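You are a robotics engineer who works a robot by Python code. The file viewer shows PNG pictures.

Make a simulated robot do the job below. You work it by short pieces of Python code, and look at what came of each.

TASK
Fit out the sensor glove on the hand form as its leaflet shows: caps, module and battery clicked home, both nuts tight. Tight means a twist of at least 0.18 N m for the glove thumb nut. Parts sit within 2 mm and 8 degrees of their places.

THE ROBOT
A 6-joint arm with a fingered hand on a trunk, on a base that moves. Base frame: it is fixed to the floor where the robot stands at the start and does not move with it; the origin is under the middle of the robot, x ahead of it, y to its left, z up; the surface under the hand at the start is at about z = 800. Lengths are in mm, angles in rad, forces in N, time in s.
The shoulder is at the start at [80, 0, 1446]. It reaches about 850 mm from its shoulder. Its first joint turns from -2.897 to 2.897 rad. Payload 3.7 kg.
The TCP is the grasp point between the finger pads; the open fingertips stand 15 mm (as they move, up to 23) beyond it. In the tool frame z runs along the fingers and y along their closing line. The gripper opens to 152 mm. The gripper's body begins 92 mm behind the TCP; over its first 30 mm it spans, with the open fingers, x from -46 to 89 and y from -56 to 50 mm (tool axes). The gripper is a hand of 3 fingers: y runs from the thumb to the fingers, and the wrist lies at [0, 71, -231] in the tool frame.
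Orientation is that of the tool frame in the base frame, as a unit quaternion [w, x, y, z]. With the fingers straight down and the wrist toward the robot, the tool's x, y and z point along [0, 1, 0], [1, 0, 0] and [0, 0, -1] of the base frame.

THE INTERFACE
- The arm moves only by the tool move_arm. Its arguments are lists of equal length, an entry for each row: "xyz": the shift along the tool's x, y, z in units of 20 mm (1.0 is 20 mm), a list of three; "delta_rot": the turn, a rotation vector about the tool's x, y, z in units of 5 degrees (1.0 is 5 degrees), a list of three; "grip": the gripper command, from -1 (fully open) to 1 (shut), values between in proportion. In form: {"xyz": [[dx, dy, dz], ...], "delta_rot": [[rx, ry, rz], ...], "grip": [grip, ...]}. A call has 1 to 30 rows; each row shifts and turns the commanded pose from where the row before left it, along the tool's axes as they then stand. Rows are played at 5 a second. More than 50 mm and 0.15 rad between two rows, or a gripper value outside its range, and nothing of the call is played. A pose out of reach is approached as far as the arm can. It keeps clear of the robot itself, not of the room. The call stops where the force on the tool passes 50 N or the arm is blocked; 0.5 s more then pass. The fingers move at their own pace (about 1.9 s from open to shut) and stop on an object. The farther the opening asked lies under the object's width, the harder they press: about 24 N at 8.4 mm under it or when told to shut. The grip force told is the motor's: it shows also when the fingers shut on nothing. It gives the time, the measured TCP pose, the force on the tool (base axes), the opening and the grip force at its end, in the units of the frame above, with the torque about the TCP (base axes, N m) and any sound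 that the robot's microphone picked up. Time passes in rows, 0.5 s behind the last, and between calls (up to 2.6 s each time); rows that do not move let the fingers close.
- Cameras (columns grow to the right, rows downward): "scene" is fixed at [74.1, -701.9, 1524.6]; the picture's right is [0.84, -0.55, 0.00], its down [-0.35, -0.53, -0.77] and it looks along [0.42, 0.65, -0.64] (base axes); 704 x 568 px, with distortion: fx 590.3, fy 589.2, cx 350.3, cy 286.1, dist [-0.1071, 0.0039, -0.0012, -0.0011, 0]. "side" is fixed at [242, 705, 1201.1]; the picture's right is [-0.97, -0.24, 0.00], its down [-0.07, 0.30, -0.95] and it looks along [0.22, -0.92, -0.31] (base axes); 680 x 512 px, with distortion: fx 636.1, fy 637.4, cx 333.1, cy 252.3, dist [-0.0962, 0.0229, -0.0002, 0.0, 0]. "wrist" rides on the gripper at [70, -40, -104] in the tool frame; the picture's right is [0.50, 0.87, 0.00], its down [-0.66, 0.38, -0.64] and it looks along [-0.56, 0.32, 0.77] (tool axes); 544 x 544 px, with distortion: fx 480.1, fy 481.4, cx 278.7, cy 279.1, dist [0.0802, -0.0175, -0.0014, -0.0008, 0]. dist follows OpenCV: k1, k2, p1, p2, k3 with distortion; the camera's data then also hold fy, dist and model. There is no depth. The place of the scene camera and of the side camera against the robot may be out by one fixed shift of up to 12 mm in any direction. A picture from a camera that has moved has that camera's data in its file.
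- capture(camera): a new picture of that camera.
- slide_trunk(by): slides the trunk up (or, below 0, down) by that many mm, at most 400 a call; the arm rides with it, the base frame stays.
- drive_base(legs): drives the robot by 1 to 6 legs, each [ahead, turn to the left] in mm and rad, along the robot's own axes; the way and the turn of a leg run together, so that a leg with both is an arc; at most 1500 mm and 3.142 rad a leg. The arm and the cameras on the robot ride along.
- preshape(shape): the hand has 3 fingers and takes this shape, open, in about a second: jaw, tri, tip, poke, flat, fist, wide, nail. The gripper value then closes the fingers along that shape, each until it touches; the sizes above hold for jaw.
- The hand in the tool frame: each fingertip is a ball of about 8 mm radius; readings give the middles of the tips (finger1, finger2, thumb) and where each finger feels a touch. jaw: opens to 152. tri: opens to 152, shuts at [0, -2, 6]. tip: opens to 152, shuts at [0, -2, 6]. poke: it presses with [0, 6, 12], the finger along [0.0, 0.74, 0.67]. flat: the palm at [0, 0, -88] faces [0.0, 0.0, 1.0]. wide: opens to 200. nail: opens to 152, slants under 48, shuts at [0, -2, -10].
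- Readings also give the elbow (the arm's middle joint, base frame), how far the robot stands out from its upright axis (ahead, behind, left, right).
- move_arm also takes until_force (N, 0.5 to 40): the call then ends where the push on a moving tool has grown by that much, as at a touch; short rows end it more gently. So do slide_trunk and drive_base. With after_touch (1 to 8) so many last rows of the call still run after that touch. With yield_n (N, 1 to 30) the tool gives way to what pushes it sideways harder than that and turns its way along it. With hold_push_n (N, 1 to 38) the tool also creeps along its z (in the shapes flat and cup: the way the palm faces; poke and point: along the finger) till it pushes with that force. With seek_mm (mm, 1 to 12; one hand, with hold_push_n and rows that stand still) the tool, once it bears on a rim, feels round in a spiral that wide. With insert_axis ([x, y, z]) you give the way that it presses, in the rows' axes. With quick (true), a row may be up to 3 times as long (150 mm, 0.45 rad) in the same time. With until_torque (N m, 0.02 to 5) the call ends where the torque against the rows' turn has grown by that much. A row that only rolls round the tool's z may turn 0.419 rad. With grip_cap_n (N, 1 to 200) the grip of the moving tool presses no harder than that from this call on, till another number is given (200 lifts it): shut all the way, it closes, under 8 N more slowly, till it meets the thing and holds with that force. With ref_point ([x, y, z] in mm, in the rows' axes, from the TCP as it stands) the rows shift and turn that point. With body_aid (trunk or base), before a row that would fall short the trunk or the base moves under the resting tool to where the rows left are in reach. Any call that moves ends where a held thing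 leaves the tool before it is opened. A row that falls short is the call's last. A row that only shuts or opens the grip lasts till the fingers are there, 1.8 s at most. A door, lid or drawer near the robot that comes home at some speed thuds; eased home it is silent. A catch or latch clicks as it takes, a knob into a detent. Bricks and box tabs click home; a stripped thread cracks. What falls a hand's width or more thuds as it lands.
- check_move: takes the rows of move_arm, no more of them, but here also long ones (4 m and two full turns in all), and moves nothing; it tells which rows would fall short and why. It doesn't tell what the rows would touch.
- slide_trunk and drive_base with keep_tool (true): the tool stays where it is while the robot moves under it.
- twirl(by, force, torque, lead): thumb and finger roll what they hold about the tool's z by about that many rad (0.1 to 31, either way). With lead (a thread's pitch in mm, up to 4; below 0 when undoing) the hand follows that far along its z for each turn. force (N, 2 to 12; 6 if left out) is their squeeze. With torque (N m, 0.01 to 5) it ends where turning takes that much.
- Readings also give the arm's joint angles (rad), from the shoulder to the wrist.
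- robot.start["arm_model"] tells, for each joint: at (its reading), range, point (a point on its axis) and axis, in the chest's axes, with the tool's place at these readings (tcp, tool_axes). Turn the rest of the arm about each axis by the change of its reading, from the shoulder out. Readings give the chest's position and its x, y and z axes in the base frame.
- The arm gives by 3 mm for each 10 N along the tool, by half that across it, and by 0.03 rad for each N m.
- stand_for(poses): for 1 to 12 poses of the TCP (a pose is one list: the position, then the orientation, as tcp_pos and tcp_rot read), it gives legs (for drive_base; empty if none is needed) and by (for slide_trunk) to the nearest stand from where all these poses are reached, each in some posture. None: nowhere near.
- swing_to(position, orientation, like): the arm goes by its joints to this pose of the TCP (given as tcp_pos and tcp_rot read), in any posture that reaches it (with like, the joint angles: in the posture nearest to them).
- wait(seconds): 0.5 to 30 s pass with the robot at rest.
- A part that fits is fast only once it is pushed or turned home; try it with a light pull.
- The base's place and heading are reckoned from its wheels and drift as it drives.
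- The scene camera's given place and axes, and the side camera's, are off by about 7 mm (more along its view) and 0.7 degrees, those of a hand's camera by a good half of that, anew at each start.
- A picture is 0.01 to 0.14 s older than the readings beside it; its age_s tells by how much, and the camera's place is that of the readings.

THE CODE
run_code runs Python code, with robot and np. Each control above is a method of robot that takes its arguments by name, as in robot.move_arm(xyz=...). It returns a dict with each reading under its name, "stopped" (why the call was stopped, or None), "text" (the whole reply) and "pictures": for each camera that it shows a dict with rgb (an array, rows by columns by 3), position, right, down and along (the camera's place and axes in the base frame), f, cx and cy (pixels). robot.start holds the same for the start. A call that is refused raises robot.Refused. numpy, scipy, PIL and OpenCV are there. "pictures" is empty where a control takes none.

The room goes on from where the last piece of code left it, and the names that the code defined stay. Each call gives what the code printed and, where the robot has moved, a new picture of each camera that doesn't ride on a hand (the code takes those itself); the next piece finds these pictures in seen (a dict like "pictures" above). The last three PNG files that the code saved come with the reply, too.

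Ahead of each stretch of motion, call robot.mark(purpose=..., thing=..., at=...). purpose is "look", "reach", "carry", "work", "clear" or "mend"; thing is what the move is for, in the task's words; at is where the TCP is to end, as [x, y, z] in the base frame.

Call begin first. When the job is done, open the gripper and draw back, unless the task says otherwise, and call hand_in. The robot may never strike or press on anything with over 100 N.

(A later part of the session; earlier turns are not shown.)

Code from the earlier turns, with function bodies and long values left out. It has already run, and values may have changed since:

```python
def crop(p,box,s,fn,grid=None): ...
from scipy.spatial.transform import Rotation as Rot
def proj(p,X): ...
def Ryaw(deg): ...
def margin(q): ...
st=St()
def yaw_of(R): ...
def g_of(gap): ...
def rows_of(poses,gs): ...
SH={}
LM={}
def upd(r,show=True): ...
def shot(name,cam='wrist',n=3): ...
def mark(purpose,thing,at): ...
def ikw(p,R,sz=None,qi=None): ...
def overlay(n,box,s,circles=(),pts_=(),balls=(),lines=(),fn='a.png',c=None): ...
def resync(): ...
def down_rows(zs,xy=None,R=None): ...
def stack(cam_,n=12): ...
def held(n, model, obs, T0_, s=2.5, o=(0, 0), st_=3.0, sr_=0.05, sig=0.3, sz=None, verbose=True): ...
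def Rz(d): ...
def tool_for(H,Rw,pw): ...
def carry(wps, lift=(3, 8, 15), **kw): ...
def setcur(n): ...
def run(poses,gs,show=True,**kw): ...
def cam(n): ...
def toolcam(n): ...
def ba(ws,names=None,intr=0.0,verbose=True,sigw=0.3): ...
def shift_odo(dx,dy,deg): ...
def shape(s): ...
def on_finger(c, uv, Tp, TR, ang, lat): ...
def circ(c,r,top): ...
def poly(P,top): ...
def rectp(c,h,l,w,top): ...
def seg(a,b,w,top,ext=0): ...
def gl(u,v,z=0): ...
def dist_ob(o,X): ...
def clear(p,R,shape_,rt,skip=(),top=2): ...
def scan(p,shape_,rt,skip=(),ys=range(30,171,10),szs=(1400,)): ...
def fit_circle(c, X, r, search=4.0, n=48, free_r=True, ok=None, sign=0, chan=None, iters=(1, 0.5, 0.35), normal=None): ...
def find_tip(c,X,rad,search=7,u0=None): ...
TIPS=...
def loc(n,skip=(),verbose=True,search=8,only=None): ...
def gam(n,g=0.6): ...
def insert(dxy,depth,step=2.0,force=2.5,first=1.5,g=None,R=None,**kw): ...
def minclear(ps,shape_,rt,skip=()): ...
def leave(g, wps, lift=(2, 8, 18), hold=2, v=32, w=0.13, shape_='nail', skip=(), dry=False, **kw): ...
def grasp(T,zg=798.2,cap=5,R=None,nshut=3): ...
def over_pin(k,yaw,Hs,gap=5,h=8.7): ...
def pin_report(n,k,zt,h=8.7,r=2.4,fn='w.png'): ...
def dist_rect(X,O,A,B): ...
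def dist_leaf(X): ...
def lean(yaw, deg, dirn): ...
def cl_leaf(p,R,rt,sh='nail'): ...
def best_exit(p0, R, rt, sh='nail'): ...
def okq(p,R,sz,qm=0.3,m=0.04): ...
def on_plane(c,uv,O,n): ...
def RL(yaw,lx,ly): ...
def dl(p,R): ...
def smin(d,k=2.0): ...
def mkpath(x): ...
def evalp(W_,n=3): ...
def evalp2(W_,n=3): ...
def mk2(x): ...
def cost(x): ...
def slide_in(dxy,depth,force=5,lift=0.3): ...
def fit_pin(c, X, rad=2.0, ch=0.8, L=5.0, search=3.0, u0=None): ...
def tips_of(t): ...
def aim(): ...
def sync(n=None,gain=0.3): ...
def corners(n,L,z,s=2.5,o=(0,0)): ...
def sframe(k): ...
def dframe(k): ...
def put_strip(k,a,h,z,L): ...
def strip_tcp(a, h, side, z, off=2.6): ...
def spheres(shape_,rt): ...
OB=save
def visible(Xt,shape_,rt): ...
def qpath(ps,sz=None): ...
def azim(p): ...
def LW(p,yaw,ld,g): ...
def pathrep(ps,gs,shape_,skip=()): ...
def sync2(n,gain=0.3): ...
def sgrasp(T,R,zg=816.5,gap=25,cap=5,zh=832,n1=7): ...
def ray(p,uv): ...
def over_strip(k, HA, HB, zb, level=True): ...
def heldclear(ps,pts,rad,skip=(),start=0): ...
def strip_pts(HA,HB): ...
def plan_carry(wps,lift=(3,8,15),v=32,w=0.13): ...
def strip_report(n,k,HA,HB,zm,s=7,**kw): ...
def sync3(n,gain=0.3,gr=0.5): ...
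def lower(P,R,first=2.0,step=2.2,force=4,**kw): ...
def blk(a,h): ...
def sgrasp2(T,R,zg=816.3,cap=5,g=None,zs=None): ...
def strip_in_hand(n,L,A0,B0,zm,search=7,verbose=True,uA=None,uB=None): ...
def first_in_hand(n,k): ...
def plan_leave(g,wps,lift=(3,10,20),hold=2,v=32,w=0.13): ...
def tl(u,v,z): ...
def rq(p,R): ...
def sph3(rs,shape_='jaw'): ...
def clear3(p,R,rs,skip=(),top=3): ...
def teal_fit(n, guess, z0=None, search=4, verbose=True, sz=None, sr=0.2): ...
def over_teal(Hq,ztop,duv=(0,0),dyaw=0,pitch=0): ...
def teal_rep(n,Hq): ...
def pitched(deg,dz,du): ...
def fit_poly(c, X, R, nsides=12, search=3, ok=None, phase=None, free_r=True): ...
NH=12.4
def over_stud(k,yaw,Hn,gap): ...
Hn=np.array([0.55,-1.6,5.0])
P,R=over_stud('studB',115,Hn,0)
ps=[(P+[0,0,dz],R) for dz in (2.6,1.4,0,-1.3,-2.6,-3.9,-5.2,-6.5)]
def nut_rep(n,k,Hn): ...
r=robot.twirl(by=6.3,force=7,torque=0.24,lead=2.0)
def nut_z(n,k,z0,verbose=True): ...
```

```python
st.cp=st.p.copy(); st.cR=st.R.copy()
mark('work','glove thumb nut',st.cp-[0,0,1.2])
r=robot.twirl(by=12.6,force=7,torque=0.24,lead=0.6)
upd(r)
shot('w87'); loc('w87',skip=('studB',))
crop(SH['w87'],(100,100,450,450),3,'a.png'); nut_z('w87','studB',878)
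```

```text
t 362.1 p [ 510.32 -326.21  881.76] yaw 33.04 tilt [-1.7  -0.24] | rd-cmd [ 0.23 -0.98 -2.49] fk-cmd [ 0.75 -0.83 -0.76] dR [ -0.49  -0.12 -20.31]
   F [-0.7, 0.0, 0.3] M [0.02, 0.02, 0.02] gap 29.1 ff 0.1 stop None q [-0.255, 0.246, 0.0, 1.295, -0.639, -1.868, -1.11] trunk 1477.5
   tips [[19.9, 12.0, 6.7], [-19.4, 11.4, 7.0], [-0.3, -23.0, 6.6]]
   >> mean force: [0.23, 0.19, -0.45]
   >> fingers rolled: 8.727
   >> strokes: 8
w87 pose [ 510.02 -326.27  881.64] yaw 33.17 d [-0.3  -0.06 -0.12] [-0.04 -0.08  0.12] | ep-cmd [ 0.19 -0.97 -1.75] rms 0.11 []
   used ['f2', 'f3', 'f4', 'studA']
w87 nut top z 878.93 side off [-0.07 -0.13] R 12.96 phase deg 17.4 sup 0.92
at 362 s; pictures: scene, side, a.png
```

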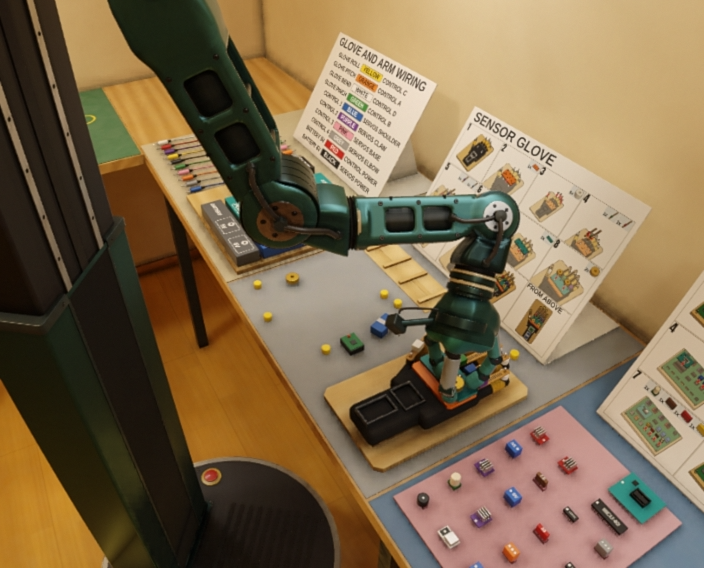

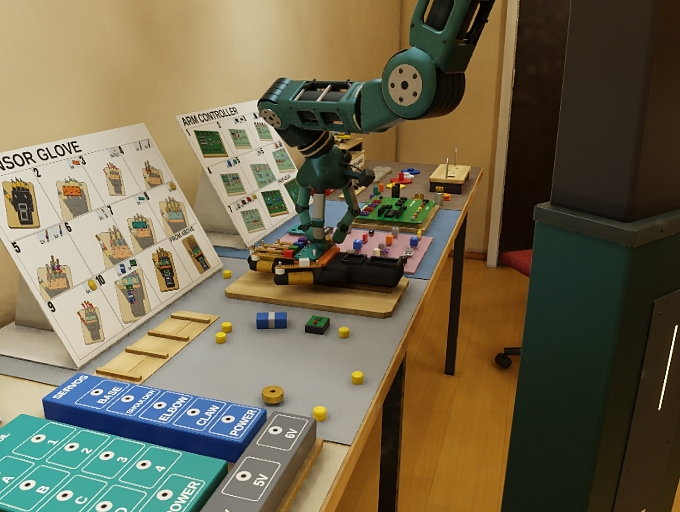

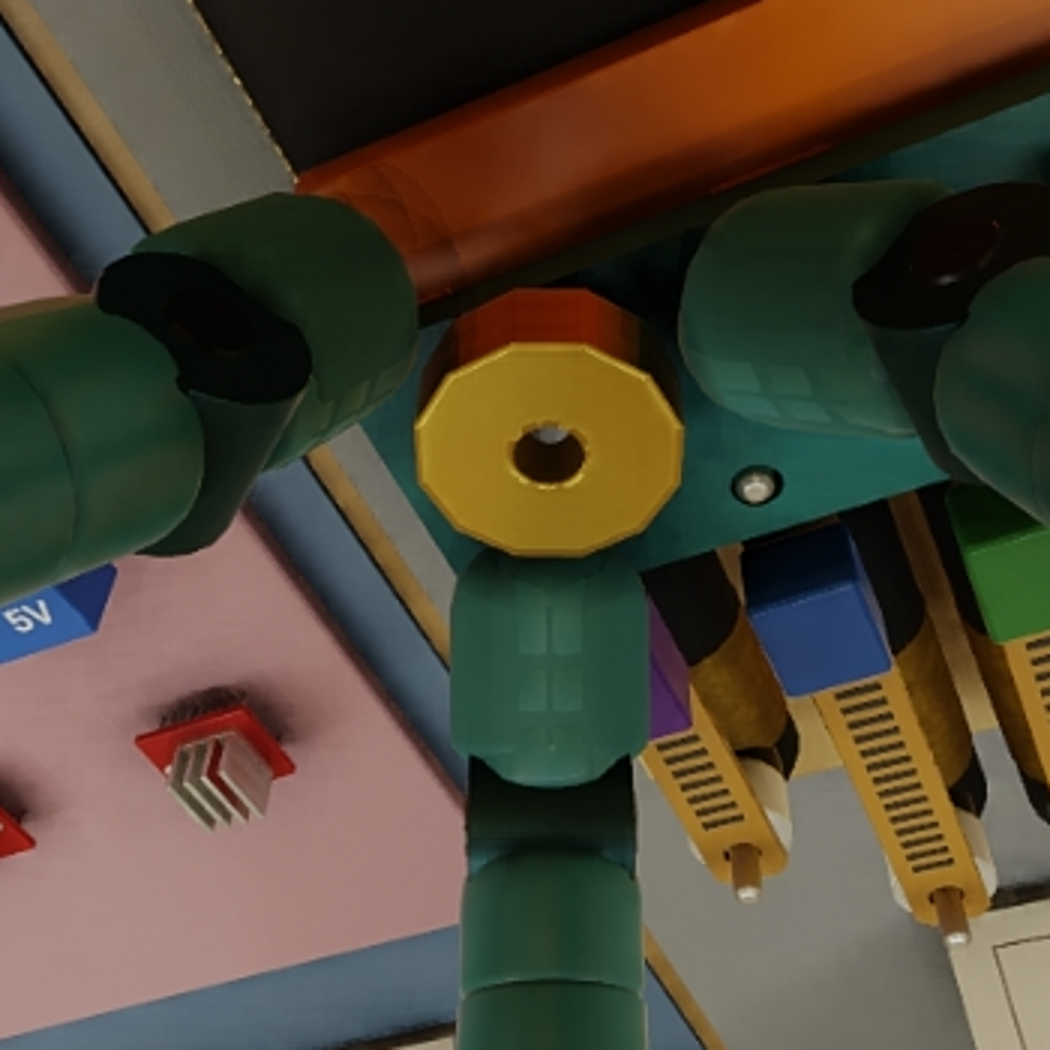

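```python
for k in ('studB','studA'):
    print(k,[(y,round(float(margin(ikw(np.r_[LM[k][:2],881],Ryaw(y))[0])),2)) for y in (10,15,20,25,30,35,40,45,125,130,135,140,145,150)])
print(min(clear(np.r_[LM['studB'][:2],880.3],Ryaw(y),'jaw',23.7,skip=('studB','teal','gp1','gp2','gp3','gp4'),top=1)[0] for y in range(20,140,4)))
```

```text
studB [(10, -0.01), (15, 0.02), (20, 0.05), (25, 0.08), (30, 0.12), (35, 0.16), (40, 0.2), (45, 0.24), (125, 0.34), (130, 0.21), (135, 0.08), (140, -0.06), (145, -0.08), (150, 0.05)]
studA [(10, -0.1), (15, -0.07), (20, -0.05), (25, -0.01), (30, 0.02), (35, 0.06), (40, 0.1), (45, 0.14), (125, 0.54), (130, 0.42), (135, 0.29), (140, 0.16), (145, 0.03), (150, -0.11)]
(2.2, 'b_purple')
at 362 s; pictures: none, as the robot has not moved
```

```python
def ease_w(n):
    w=np.sin(np.pi*(np.arange(n)+0.5)/n)**0.6; return np.cumsum(w)/w.sum()
def stroke(k,z,y1,y0,cap=6,tq=0.1,nt=10,nr=7,off=(0,0),gap=31.5,show=True):
    # open, wind back to y1, grip, turn clockwise to y0
    g=g_of(gap); P=np.r_[LM[k][:2]+np.array(off),z]; ys=yaw_of(st.cR); ps=[]; gs=[]
    if st.g>g+0.02: ps.append((st.cp.copy(),st.cR.copy())); gs.append(g)
    tilt=np.linalg.norm(Rot.from_matrix(st.cR@Ryaw(ys).T).as_rotvec())
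    if tilt>1e-4 or np.linalg.norm(P-st.cp)>1e-3:
        ys=ys+min(6,y1-ys); ps.append((P,Ryaw(ys))); gs.append(g)
    if y1-ys>0.5:
        for t in ease_w(max(2,int(round(nr*(y1-ys)/104)))): ps.append((P,Ryaw(ys+t*(y1-ys)))); gs.append(g)
    ps.append((P,Ryaw(y1))); gs.append(g)
    ps+=[(P,Ryaw(y1))]*2; gs+=[1,1]
    for t in ease_w(nt): ps.append((P,Ryaw(y1+t*(y0-y1)))); gs.append(1)
    rows=rows_of(ps,gs)
    for i in range(len(ps)):
        if np.linalg.norm(rows['xyz'][i])<1e-6: rows['xyz'][i]=[0,0,0]
        if np.linalg.norm(rows['delta_rot'][i][:2])<1e-6: rows['delta_rot'][i][:2]=[0,0]
        if abs(rows['delta_rot'][i][2])<1e-6: rows['delta_rot'][i][2]=0
    r=robot.move_arm(**rows,grip_cap_n=cap,until_torque=tq)
    st.cp,st.cR,st.g=P,Ryaw(y0),1.0
    upd(r,show)
    early=r['stopped'] is not None or abs(yaw_of(st.R)-y0)>3 or np.linalg.norm(st.p-st.cp)>4
    if early: st.cp=st.p.copy(); st.cR=st.R.copy(); print('EARLY',r['text'])
    return r,early
st.cR=SH['w87']['eR'].copy(); st.g=g_of(30); sync('w87')
mark('work','glove thumb nut',np.r_[LM['studB'][:2],881])
r,early=stroke('studB',881.2,130,24)
```

```text
seen-aim [-0.38 -0.34 -0.37]
t 368.2 p [ 509.81 -325.67  880.34] yaw 23.75 tilt [-0.35  0.09] | rd-cmd [-0.27 -0.16 -1.1 ] fk-cmd [-0.35  0.86 -0.62] dR [-0.35  0.09 -0.24]
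   F [1.1, 1.0, 0.3] M [0.0, 0.0, 0.03] gap 19.4 ff 5.6 stop None q [-0.227, 0.291, 0.0, 1.223, -0.572, -1.937, -0.99] trunk 1477.5
   tips [[14.3, 8.3, 5.4], [-14.1, 7.5, 4.5], [0.2, -15.7, 5.1]]
   >> touch: [[10.3, 6.5, 5.1], [-11.0, 5.9, 4.7], [0.5, -12.1, 5.4]]
at 368 s; pictures: scene, side
```

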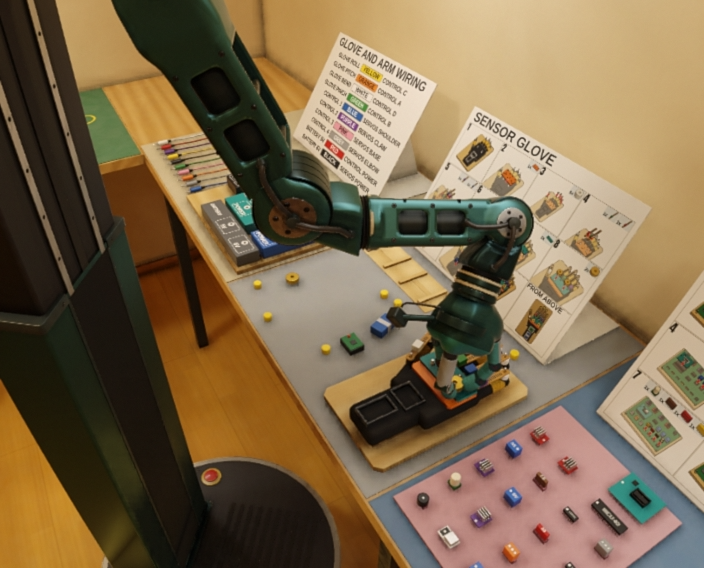

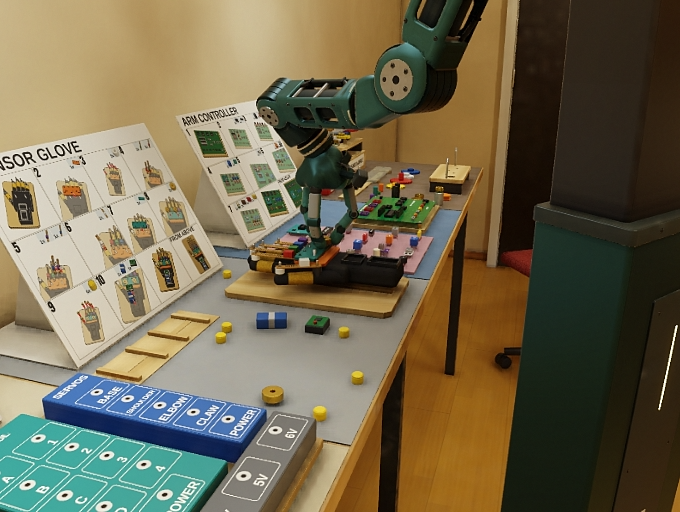

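```python
shot('w88'); loc('w88',skip=('studB',))
crop(SH['w88'],(100,100,450,450),3,'a.png'); nut_z('w88','studB',878.5)
```

```text
w88 pose [ 510.34 -326.44  880.4 ] yaw 23.78 d [ 0.52 -0.77  0.06] [-0.02 -0.01  0.03] | ep-cmd [ 0.21 -0.42 -0.8 ] rms 0.11 []
   used ['f3', 'f4', 'studA']
w88 nut top z 878.40 side off [0.04 0.05] R 12.78 phase deg 9.6 sup 0.44
at 368 s; pictures: a.png
```

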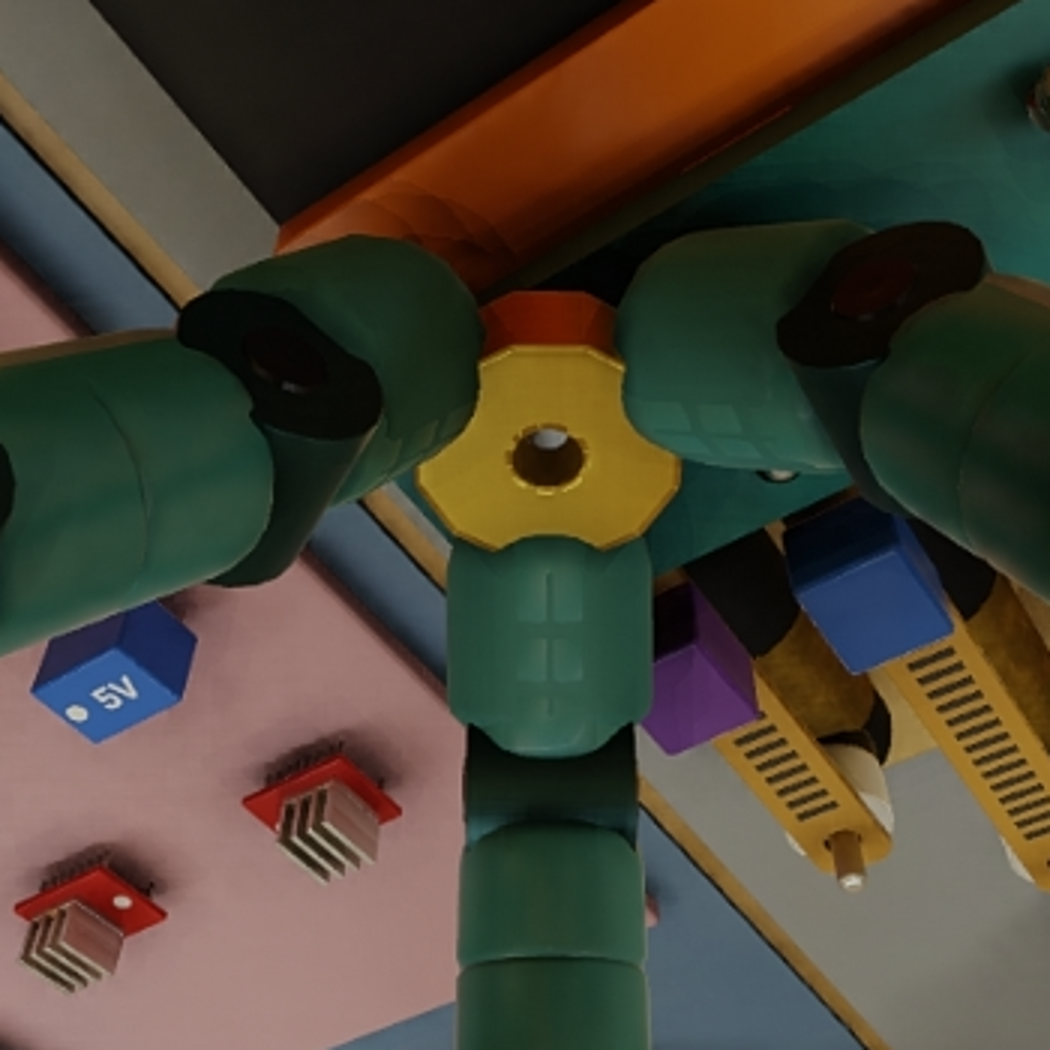

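```python
mark('work','glove thumb nut',np.r_[LM['studB'][:2],881])
for i in range(6):
    r,early=stroke('studB',881.2,130,24,cap=5,show=False)
    n='wn%d'%i; shot(n,n=1); loc(n,skip=('studB',),verbose=False)
    print(i,r['time'],'F',r['force'],'M',r['moment'],'gap',r['finger_gap'],r['finger_force'],'ep',SH[n]['ep'],end=' '); nut_z(n,'studB',878-0.3*i)
    if early: break
crop(SH[n],(100,100,450,450),3,'a.png')
```

```text
0 374.5 F [1.6, 1.7, -0.2] M [0.0, 0.02, 0.0] gap 19.4 4.0 ep [ 509.72 -325.5   881.4 ] wn0 nut top z 878.36 side off [0.02 0.02] R 12.88 phase deg 24.4 sup 0.60
1 380.7 F [-1.5, 0.0, 0.1] M [-0.02, 0.05, 0.01] gap 19.1 4.8 ep [ 509.35 -325.94  881.63] wn1 nut top z 877.64 side off [0.1  0.14] R 12.87 phase deg 13.3 sup 0.54
2 386.9 F [-0.1, -1.3, 1.4] M [-0.02, 0.03, 0.07] gap 21.6 4.1 ep [ 509.67 -326.48  881.34] wn2 nut top z 877.68 side off [-0.04 -0.06] R 12.91 phase deg 1.5 sup 0.58
3 393.0 F [0.4, 0.1, -0.1] M [0.02, -0.02, 0.01] gap 21.6 5.1 ep [ 509.9  -326.73  880.95] wn3 nut top z 877.44 side off [0.05 0.06] R 12.93 phase deg 18.2 sup 0.56
4 399.2 F [-0.4, 1.1, -0.1] M [0.01, -0.02, 0.07] gap 21.3 3.0 ep [ 510.13 -326.18  881.35] wn4 nut top z 876.92 side off [0.04 0.06] R 12.86 phase deg 8.1 sup 0.58
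5 405.0 F [1.5, 0.9, -0.1] M [-0.01, -0.01, 0.1] gap 21.0 4.8 ep [ 509.8  -325.07  881.65] wn5 nut top z 876.85 side off [0.07 0.1 ] R 12.87 phase deg 19.8 sup 0.52
at 405 s; pictures: scene, side, a.png
```

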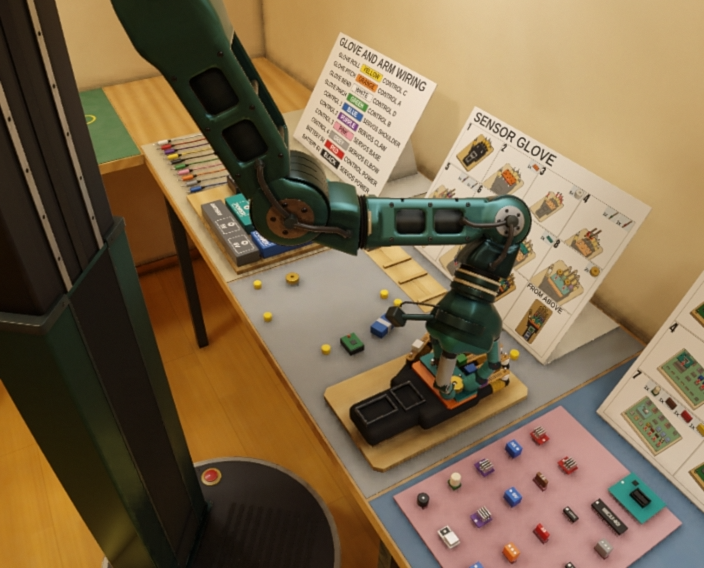

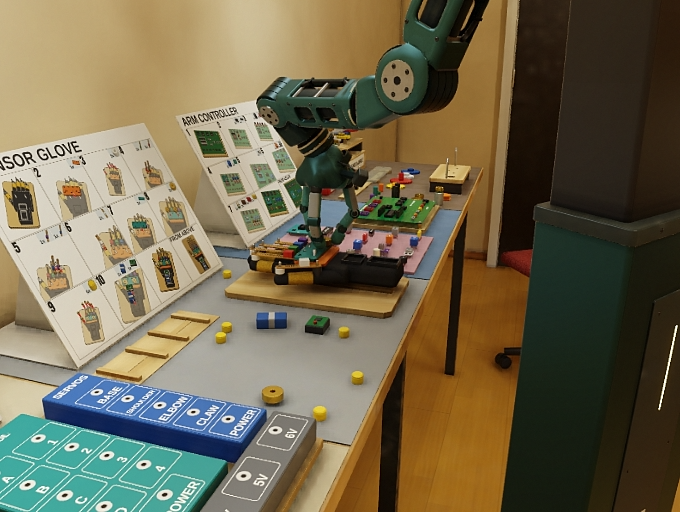

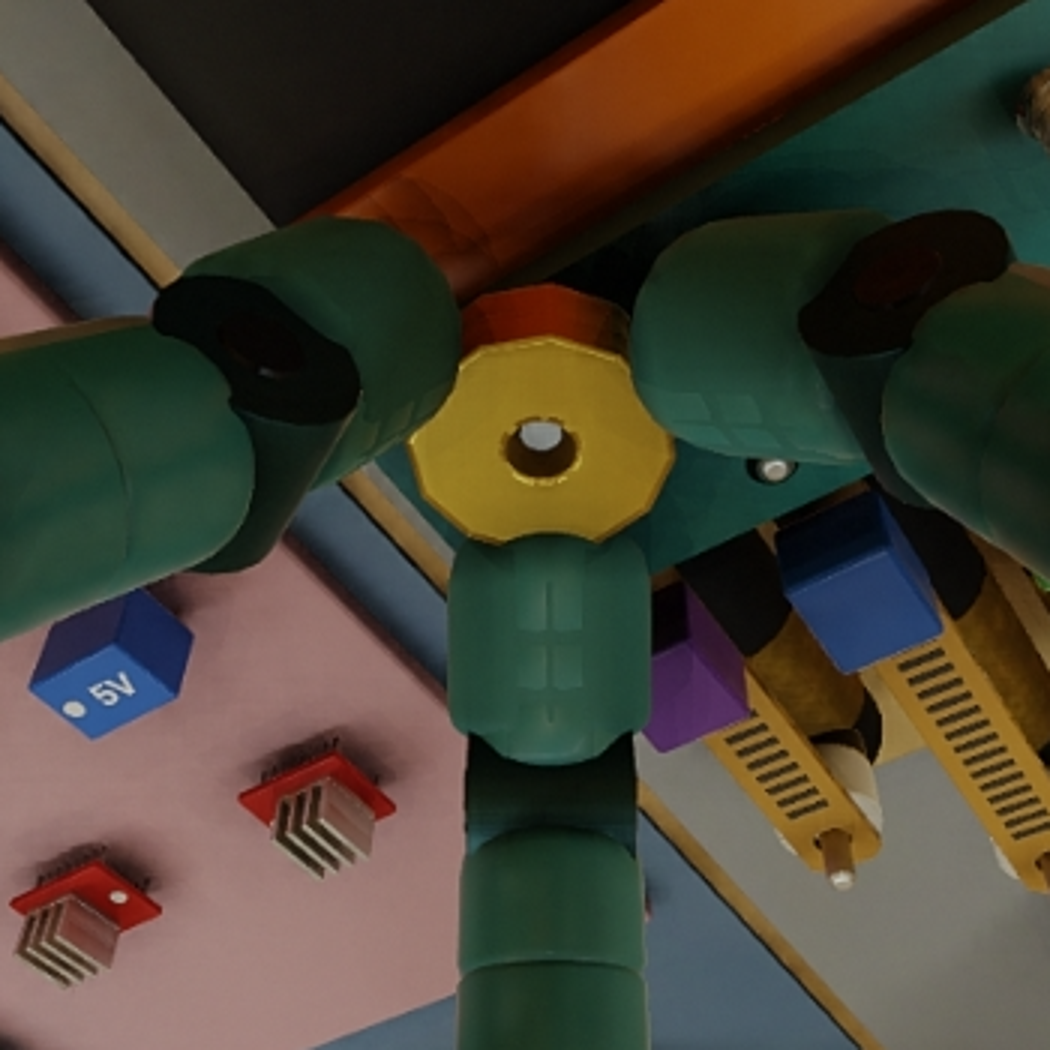

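```python
mark('work','glove thumb nut',np.r_[LM['studB'][:2],880])
for i in range(6,11):
    r,early=stroke('studB',880.1,130,24,cap=6,tq=0.11,show=False)
    n='wn%d'%i; shot(n,n=1); loc(n,skip=('studB',),verbose=False)
    print(i,r['time'],'F',r['force'],'M',r['moment'],'gap',r['finger_gap'],r['finger_force'],'ep',SH[n]['ep'],end=' '); nut_z(n,'studB',876.4)
    if early or r['moment'][2]>0.09: break
crop(SH[n],(100,100,450,450),3,'a.png')
```

```text
6 411.5 F [1.2, -2.8, 0.4] M [-0.02, -0.04, 0.1] gap 22.5 6.4 ep [ 509.58 -326.91  881.13] wn6 nut top z 877.20 side off [-0.14 -0.19] R 12.91 phase deg 5.4 sup 0.52
at 412 s; pictures: scene, side, a.png
```

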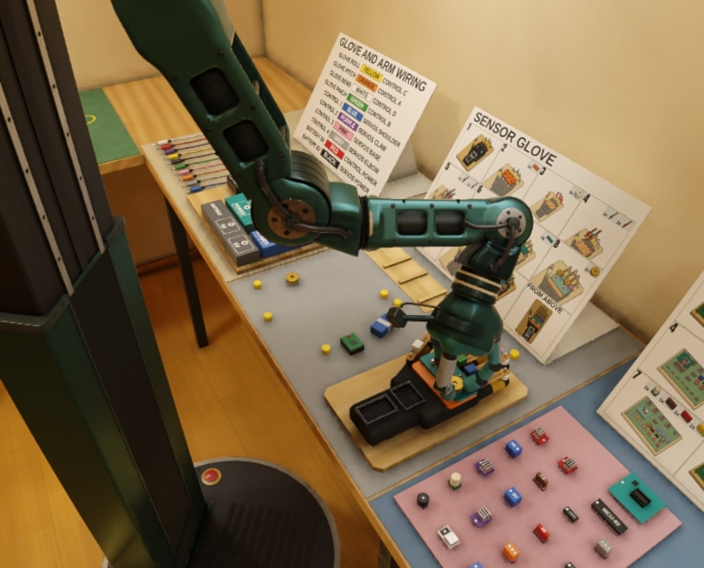

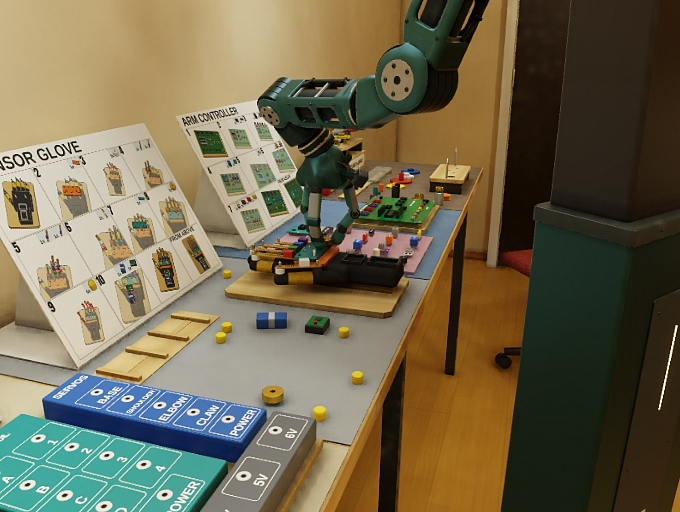

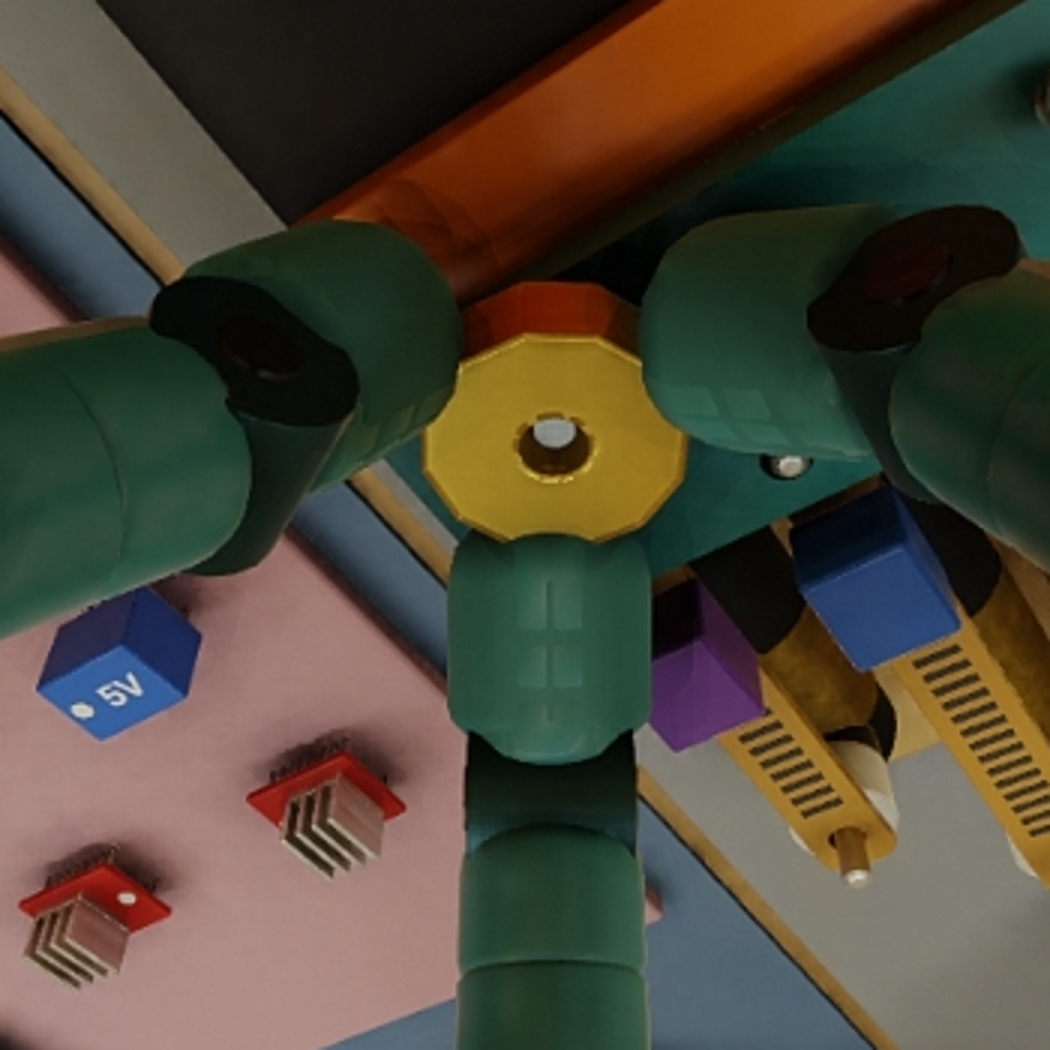

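```python
mark('work','glove thumb nut',st.cp)
r=robot.twirl(by=6.3,force=12,torque=0.25,lead=0.5)
upd(r); st.cp=st.p.copy(); st.cR=st.R.copy(); st.g=g_of(30)
shot('w89'); loc('w89',skip=('studB',))
crop(SH['w89'],(100,100,450,450),3,'a.png'); nut_z('w89','studB',876.5)
```

```text
t 435.2 p [ 507.06 -325.98  879.46] yaw 78.24 tilt [-0.3   0.38] | rd-cmd [-2.97 -0.52 -0.9 ] fk-cmd [-3.16  0.6  -0.37] dR [-0.1   0.49 54.24]
   F [0.0, 0.3, 0.0] M [0.01, 0.03, 0.03] gap 32.0 ff 0.0 stop the twist at the wrist rose to the torque asked for q [-0.264, 0.082, 0.0, 1.508, -0.689, -1.433, -1.772] trunk 1477.0
   tips [[18.5, 11.2, 5.0], [-21.2, 13.1, 5.5], [-0.5, -21.9, 5.1]]
   >> mean force: [-0.31, 0.05, 0.43]
   >> fingers rolled: 1.03
   >> strokes: 2
   >> stopped: the twist at the wrist rose to the torque asked for
w89 pose [ 507.1  -326.81  880.04] yaw 78.28 d [ 0.05 -0.83  0.58] [-0.08 -0.11  0.04] | ep-cmd [ 0.05 -0.83  0.58] rms 0.15 []
   used ['f1', 'f3', 'f4', 'studA']
w89 nut top z 876.68 side off [ 0.08 -0.25] R 12.98 phase deg 17.1 sup 0.94
at 435 s; pictures: scene, side, a.png
```

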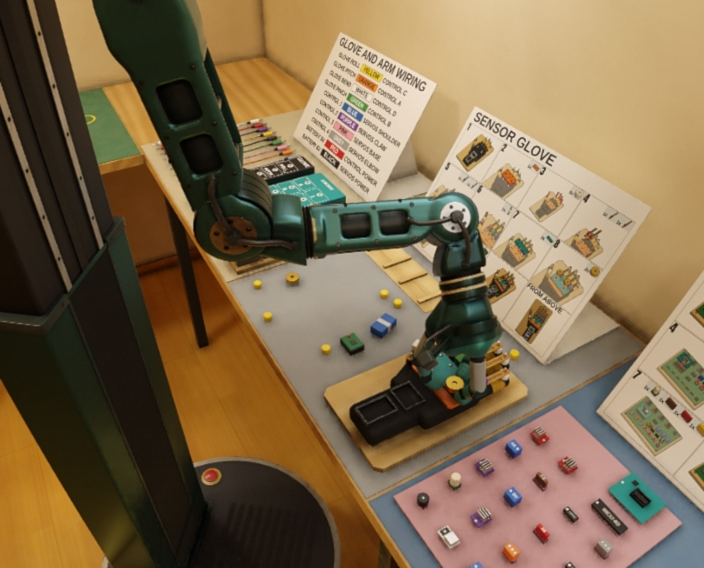

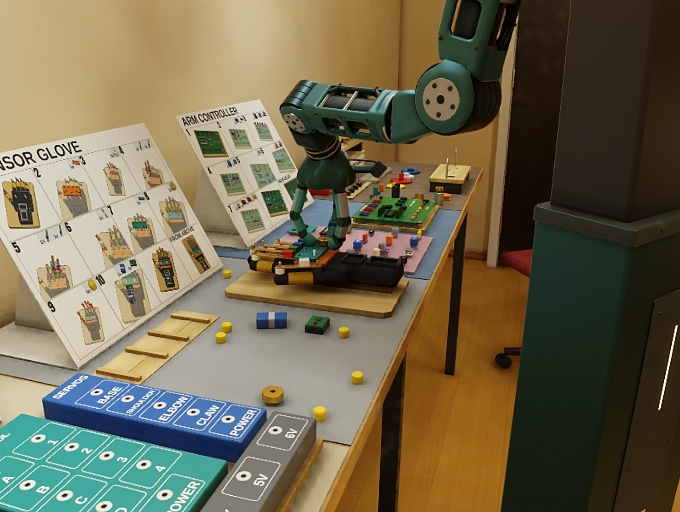

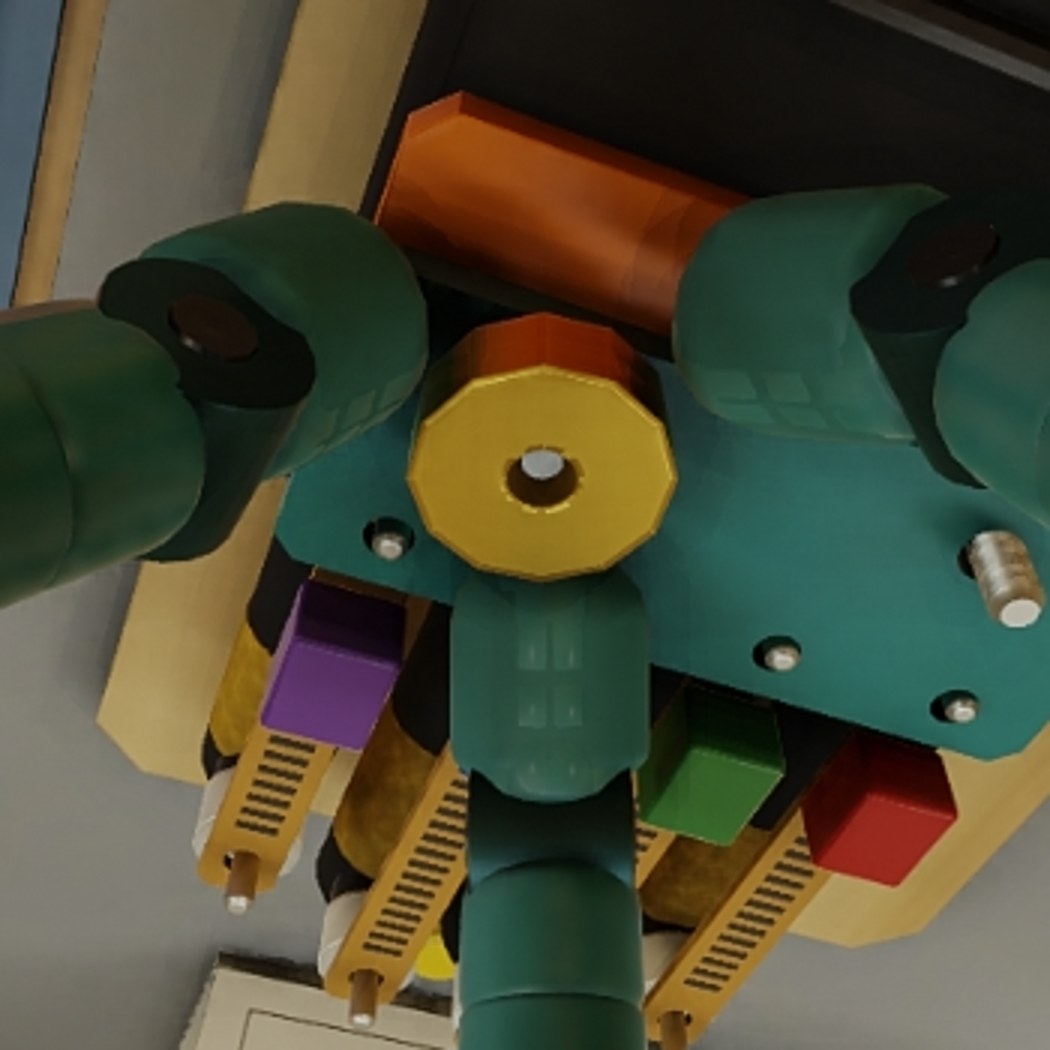

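```python
st.cR=SH['w89']['eR'].copy(); sync('w89')
def firm_turn(k,z,y1,deg=24,cap=18,tq=0.25,step=2.0,pre=True):
    P=np.r_[LM[k][:2],z]; ps=[];gs=[]
    if pre:
        ps=[(0.5*(P+st.cp),Ryaw(0.5*(y1+yaw_of(st.cR)))),(P,Ryaw(y1))]; gs=[st.g]*2
        ps+=[ps[-1]]*3; gs+=[1]*3
        r=run(ps,gs,grip_cap_n=cap)
    ys=np.arange(y1-step,y1-deg-0.1,-step)
    r=run([(P,Ryaw(y)) for y in ys],[1]*len(ys),until_torque=tq,grip_cap_n=cap)
    if abs(yaw_of(st.R)-ys[-1])>2: st.cp=st.p.copy(); st.cR=st.R.copy()
    return r
mark('work','glove thumb nut',np.r_[LM['studB'][:2],880.5])
r=firm_turn('studB',880.6,78,deg=30)
shot('w90'); loc('w90',skip=('studB',)); nut_z('w90','studB',876.5); crop(SH['w90'],(100,100,450,450),3,'a.png')
```

```text
seen-aim [-0.03 -0.68  0.34]
t 436.8 p [ 510.08 -325.49  880.11] yaw 77.78 tilt [-0.11  0.01] | rd-cmd [-0.16  0.64 -0.4 ] fk-cmd [ 0.08  0.42 -0.57] dR [-0.11  0.01 -0.22]
   F [-0.4, 0.1, -0.2] M [0.0, 0.01, 0.0] gap 19.5 ff 12.7 stop None q [-0.265, 0.091, 0.0, 1.499, -0.686, -1.438, -1.761] trunk 1477.0
   tips [[14.1, 7.9, 5.0], [-14.3, 8.0, 4.9], [-0.5, -17.5, 6.1]]
   >> mean force: [-0.55, 0.2, 1.11]
   >> touch: [[9.2, 6.3, 4.6], [-11.0, 6.1, 5.8], [-0.9, -13.8, 6.6]]
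t 439.5 p [ 510.33 -324.05  879.4 ] yaw 65.25 tilt [0.03 0.11] | rd-cmd [ 0.66  2.03 -1.  ] fk-cmd [-0.24  1.9  -1.4 ] dR [ 0.04  0.11 17.25]
   F [0.6, 1.0, 0.1] M [-0.05, 0.03, 0.22] gap 18.6 ff 18.8 stop stopped in row 8: the torque grew by the amount asked; the commanded pose is now the measured one q [-0.272, 0.138, 0.0, 1.436, -0.698, -1.573, -1.578] trunk 1477.1
   tips [[12.2, 7.3, 3.6], [-12.1, 7.1, 4.0], [0.7, -15.5, 4.4]]
   >> touch: [[10.0, 4.7, 3.8], [-10.2, 4.5, 4.0], [0.0, -13.7, 5.9]]
   >> stopped in row 8: the torque grew by the amount asked; the commanded pose is now the measured one
   (resync)
w90 pose [ 510.58 -324.76  879.33] yaw 65.24 d [ 0.25 -0.7  -0.07] [-0.04  0.03 -0.01] | ep-cmd [ 0.25 -0.7  -0.07] rms 0.13 []
   used ['f1', 'f2', 'f4']
w90 nut top z 877.03 side off [ 0.   -0.04] R 12.92 phase deg 16.3 sup 0.35
at 440 s; pictures: scene, side, a.png
```

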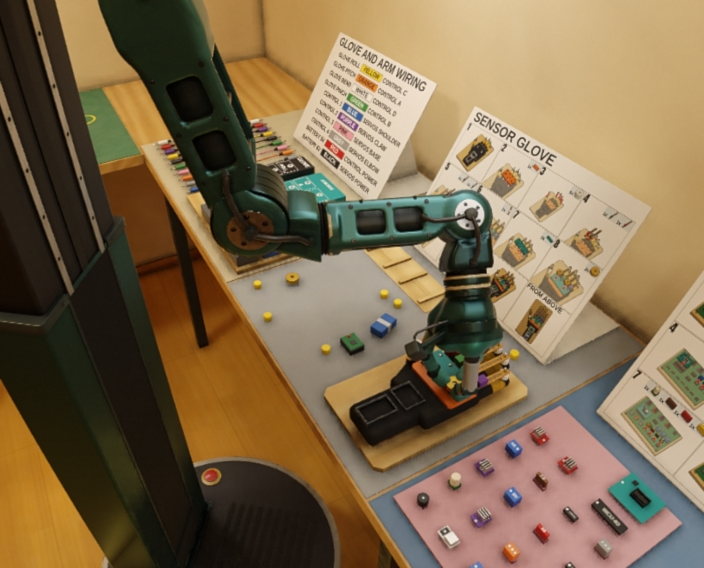

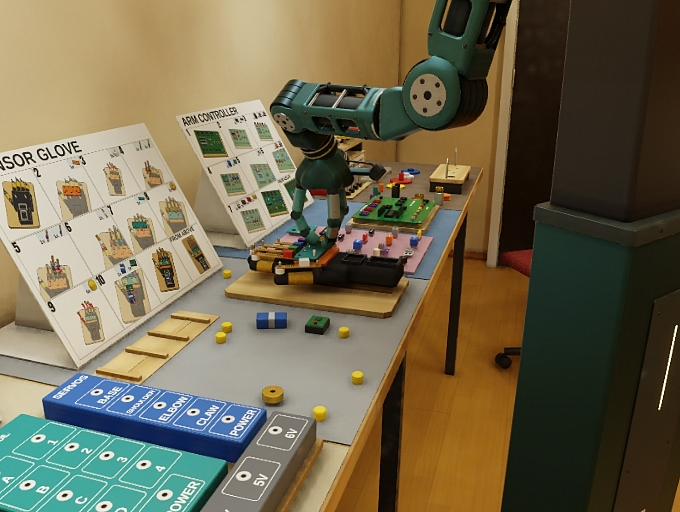

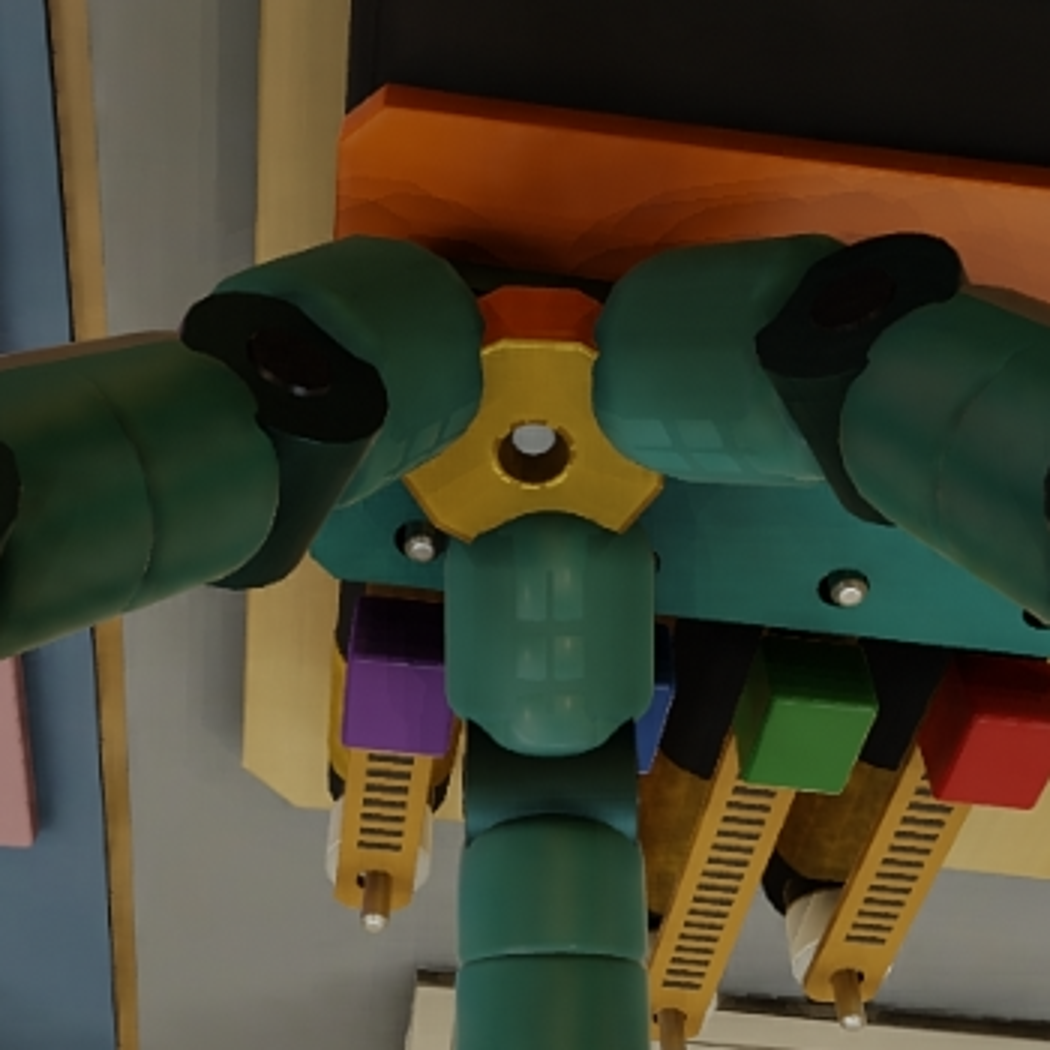

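```python
OB['nutB']=('c',LM['studB'][:2].copy(),13,876.6); TIPS.pop('studB',None)
st.cR=SH['w90']['eR'].copy(); sync('w90')
g=g_of(34); Tn=np.r_[LM['nut2'][:2],846]; Rn=Ryaw(120)
wps=[(np.array((507,-280,910.)),Ryaw(75),g),(np.array((495,-170,903.)),Ryaw(92),g),(np.array((471,58,863.)),Ryaw(117),g),(Tn,Rn,g)]
mark('reach','glove thumb nut',Tn)
r=leave(g,wps,shape_='jaw',lift=(3,10,20),skip=('nutB','studB','teal','gp3','gp4'))
shot('w91'); loc('w91')
c=cam('w91'); f=fit_poly(c,LM['nut2'],12.8,search=5); print(f)
overlay('w91',(0,0,544,544),2,circles=[(f[0],3),(f[0],13)],fn='a.png')
```

```text
seen-aim [0.45 0.12 0.33]
21 every row is in reach ((1.2, 'b_blue'), 0)
t 445.1 p [469.45  84.59 848.38] yaw 119.75 tilt [0. 0.] | rd-cmd [2.18 1.93 2.6 ] fk-cmd [0.75 0.98 2.15] dR [ 0.    0.   -0.25]
   F [-0.2, -0.1, 0.0] M [0.01, -0.03, 0.01] gap 34.2 ff 0.0 stop None q [-1.616, 0.115, 0.0, 1.346, -0.648, -1.728, -1.199] trunk 1477.1
   tips [[22.7, 12.5, 5.5], [-21.7, 13.2, 7.4], [0.1, -24.7, 6.4]]
no landmarks
(array([468.16,  83.44, 812.03]), np.float64(12.643148228196607), np.float64(-0.036434382954414535), np.float64(0.8333333333333334))
at 445 s; pictures: scene, side, a.png
```

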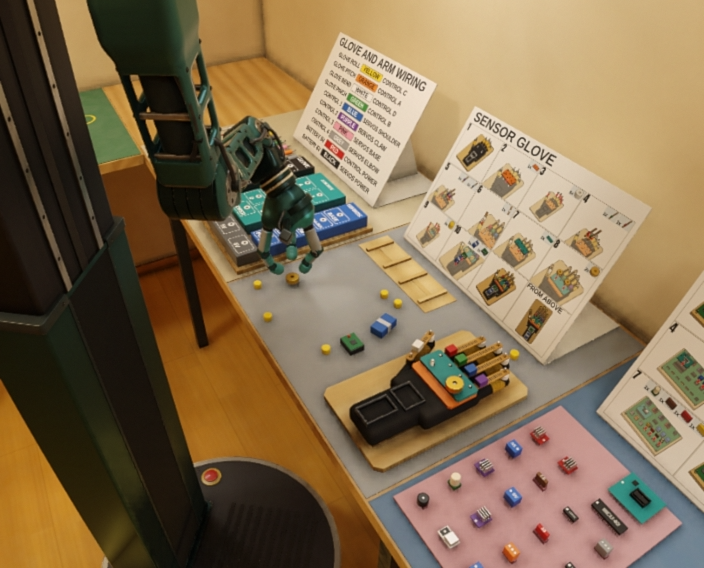

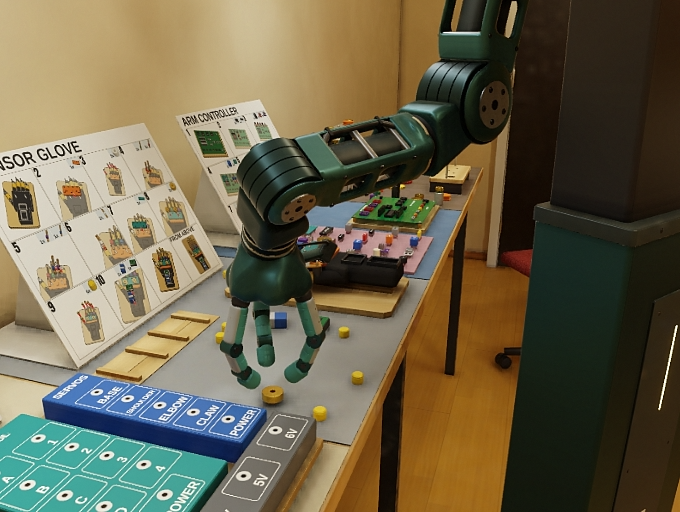

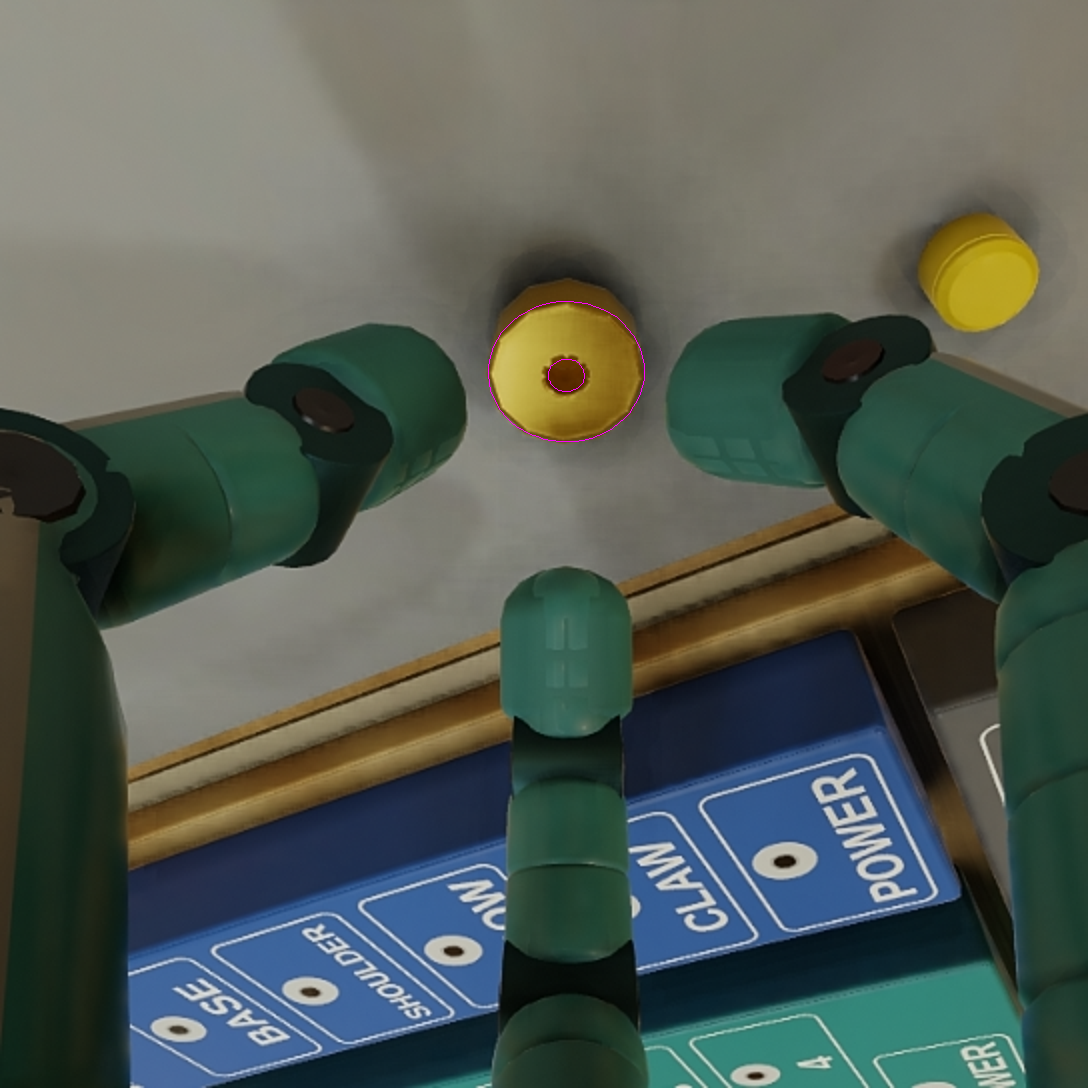

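```python
SH['w91']['ep']=SH['w91']['ep']+np.r_[LM['nut2'][:2]-f[0][:2],-0.5]
sync3('w91',gr=1.0)
Tn=np.r_[LM['nut2'][:2],816.0]
mark('reach','glove thumb nut',Tn)
r=sgrasp2(Tn,Rn,zg=816.0,cap=7,zs=[843,836,828,822,818.5,816.6,816.0])
shot('w92'); loc('w92',skip=('nut2',)); c=toolcam('w92'); crop(SH['w92'],(100,100,450,450),3,'a.png')
for z in (2,3,4,5,6):
    f=fit_poly(c,np.array([0,0,z*1.]),12.8,search=6); print(z,f)
```

```text
seen-aim [-0.62  0.87  0.94]
t 448.0 p [467.82  84.07 815.56] yaw 119.75 tilt [ 0.17 -0.19] | rd-cmd [-0.94  0.87 -1.  ] fk-cmd [0.6  0.98 0.13] dR [ 0.17 -0.19 -0.25]
   F [0.1, 2.2, 2.7] M [0.02, 0.0, 0.0] gap 20.9 ff 6.3 stop None q [-1.616, 0.145, 0.0, 1.18, -0.639, -1.616, -1.115] trunk 1477.0
   tips [[15.9, 8.7, 5.9], [-15.1, 8.2, 6.2], [-0.3, -17.8, 5.5]]
   >> mean force: [-0.34, 0.8, 2.76]
   >> touch: [[12.2, 7.6, 6.7], [-10.3, 5.8, 7.7], [-1.2, -13.1, 5.0]]
no landmarks
2 (array([ 1.03, -0.5 ,  2.  ]), np.float64(12.481713964270705), np.float64(0.012258148935861331), np.float64(0.5208333333333334))
3 (array([ 0.4 , -0.13,  3.  ]), np.float64(12.601376142309343), np.float64(0.011222491435665326), np.float64(0.5208333333333334))
4 (array([-0.29,  0.25,  4.  ]), np.float64(12.751570796492816), np.float64(0.04461131441860276), np.float64(0.5625))
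5 (array([-0.92,  0.62,  5.  ]), np.float64(12.839711083967561), np.float64(0.04940565343856532), np.float64(0.5416666666666666))
6 (array([-1.52,  1.03,  6.  ]), np.float64(12.950051642531333), np.float64(0.007944352730648302), np.float64(0.5416666666666666))
at 448 s; pictures: scene, side, a.png
```

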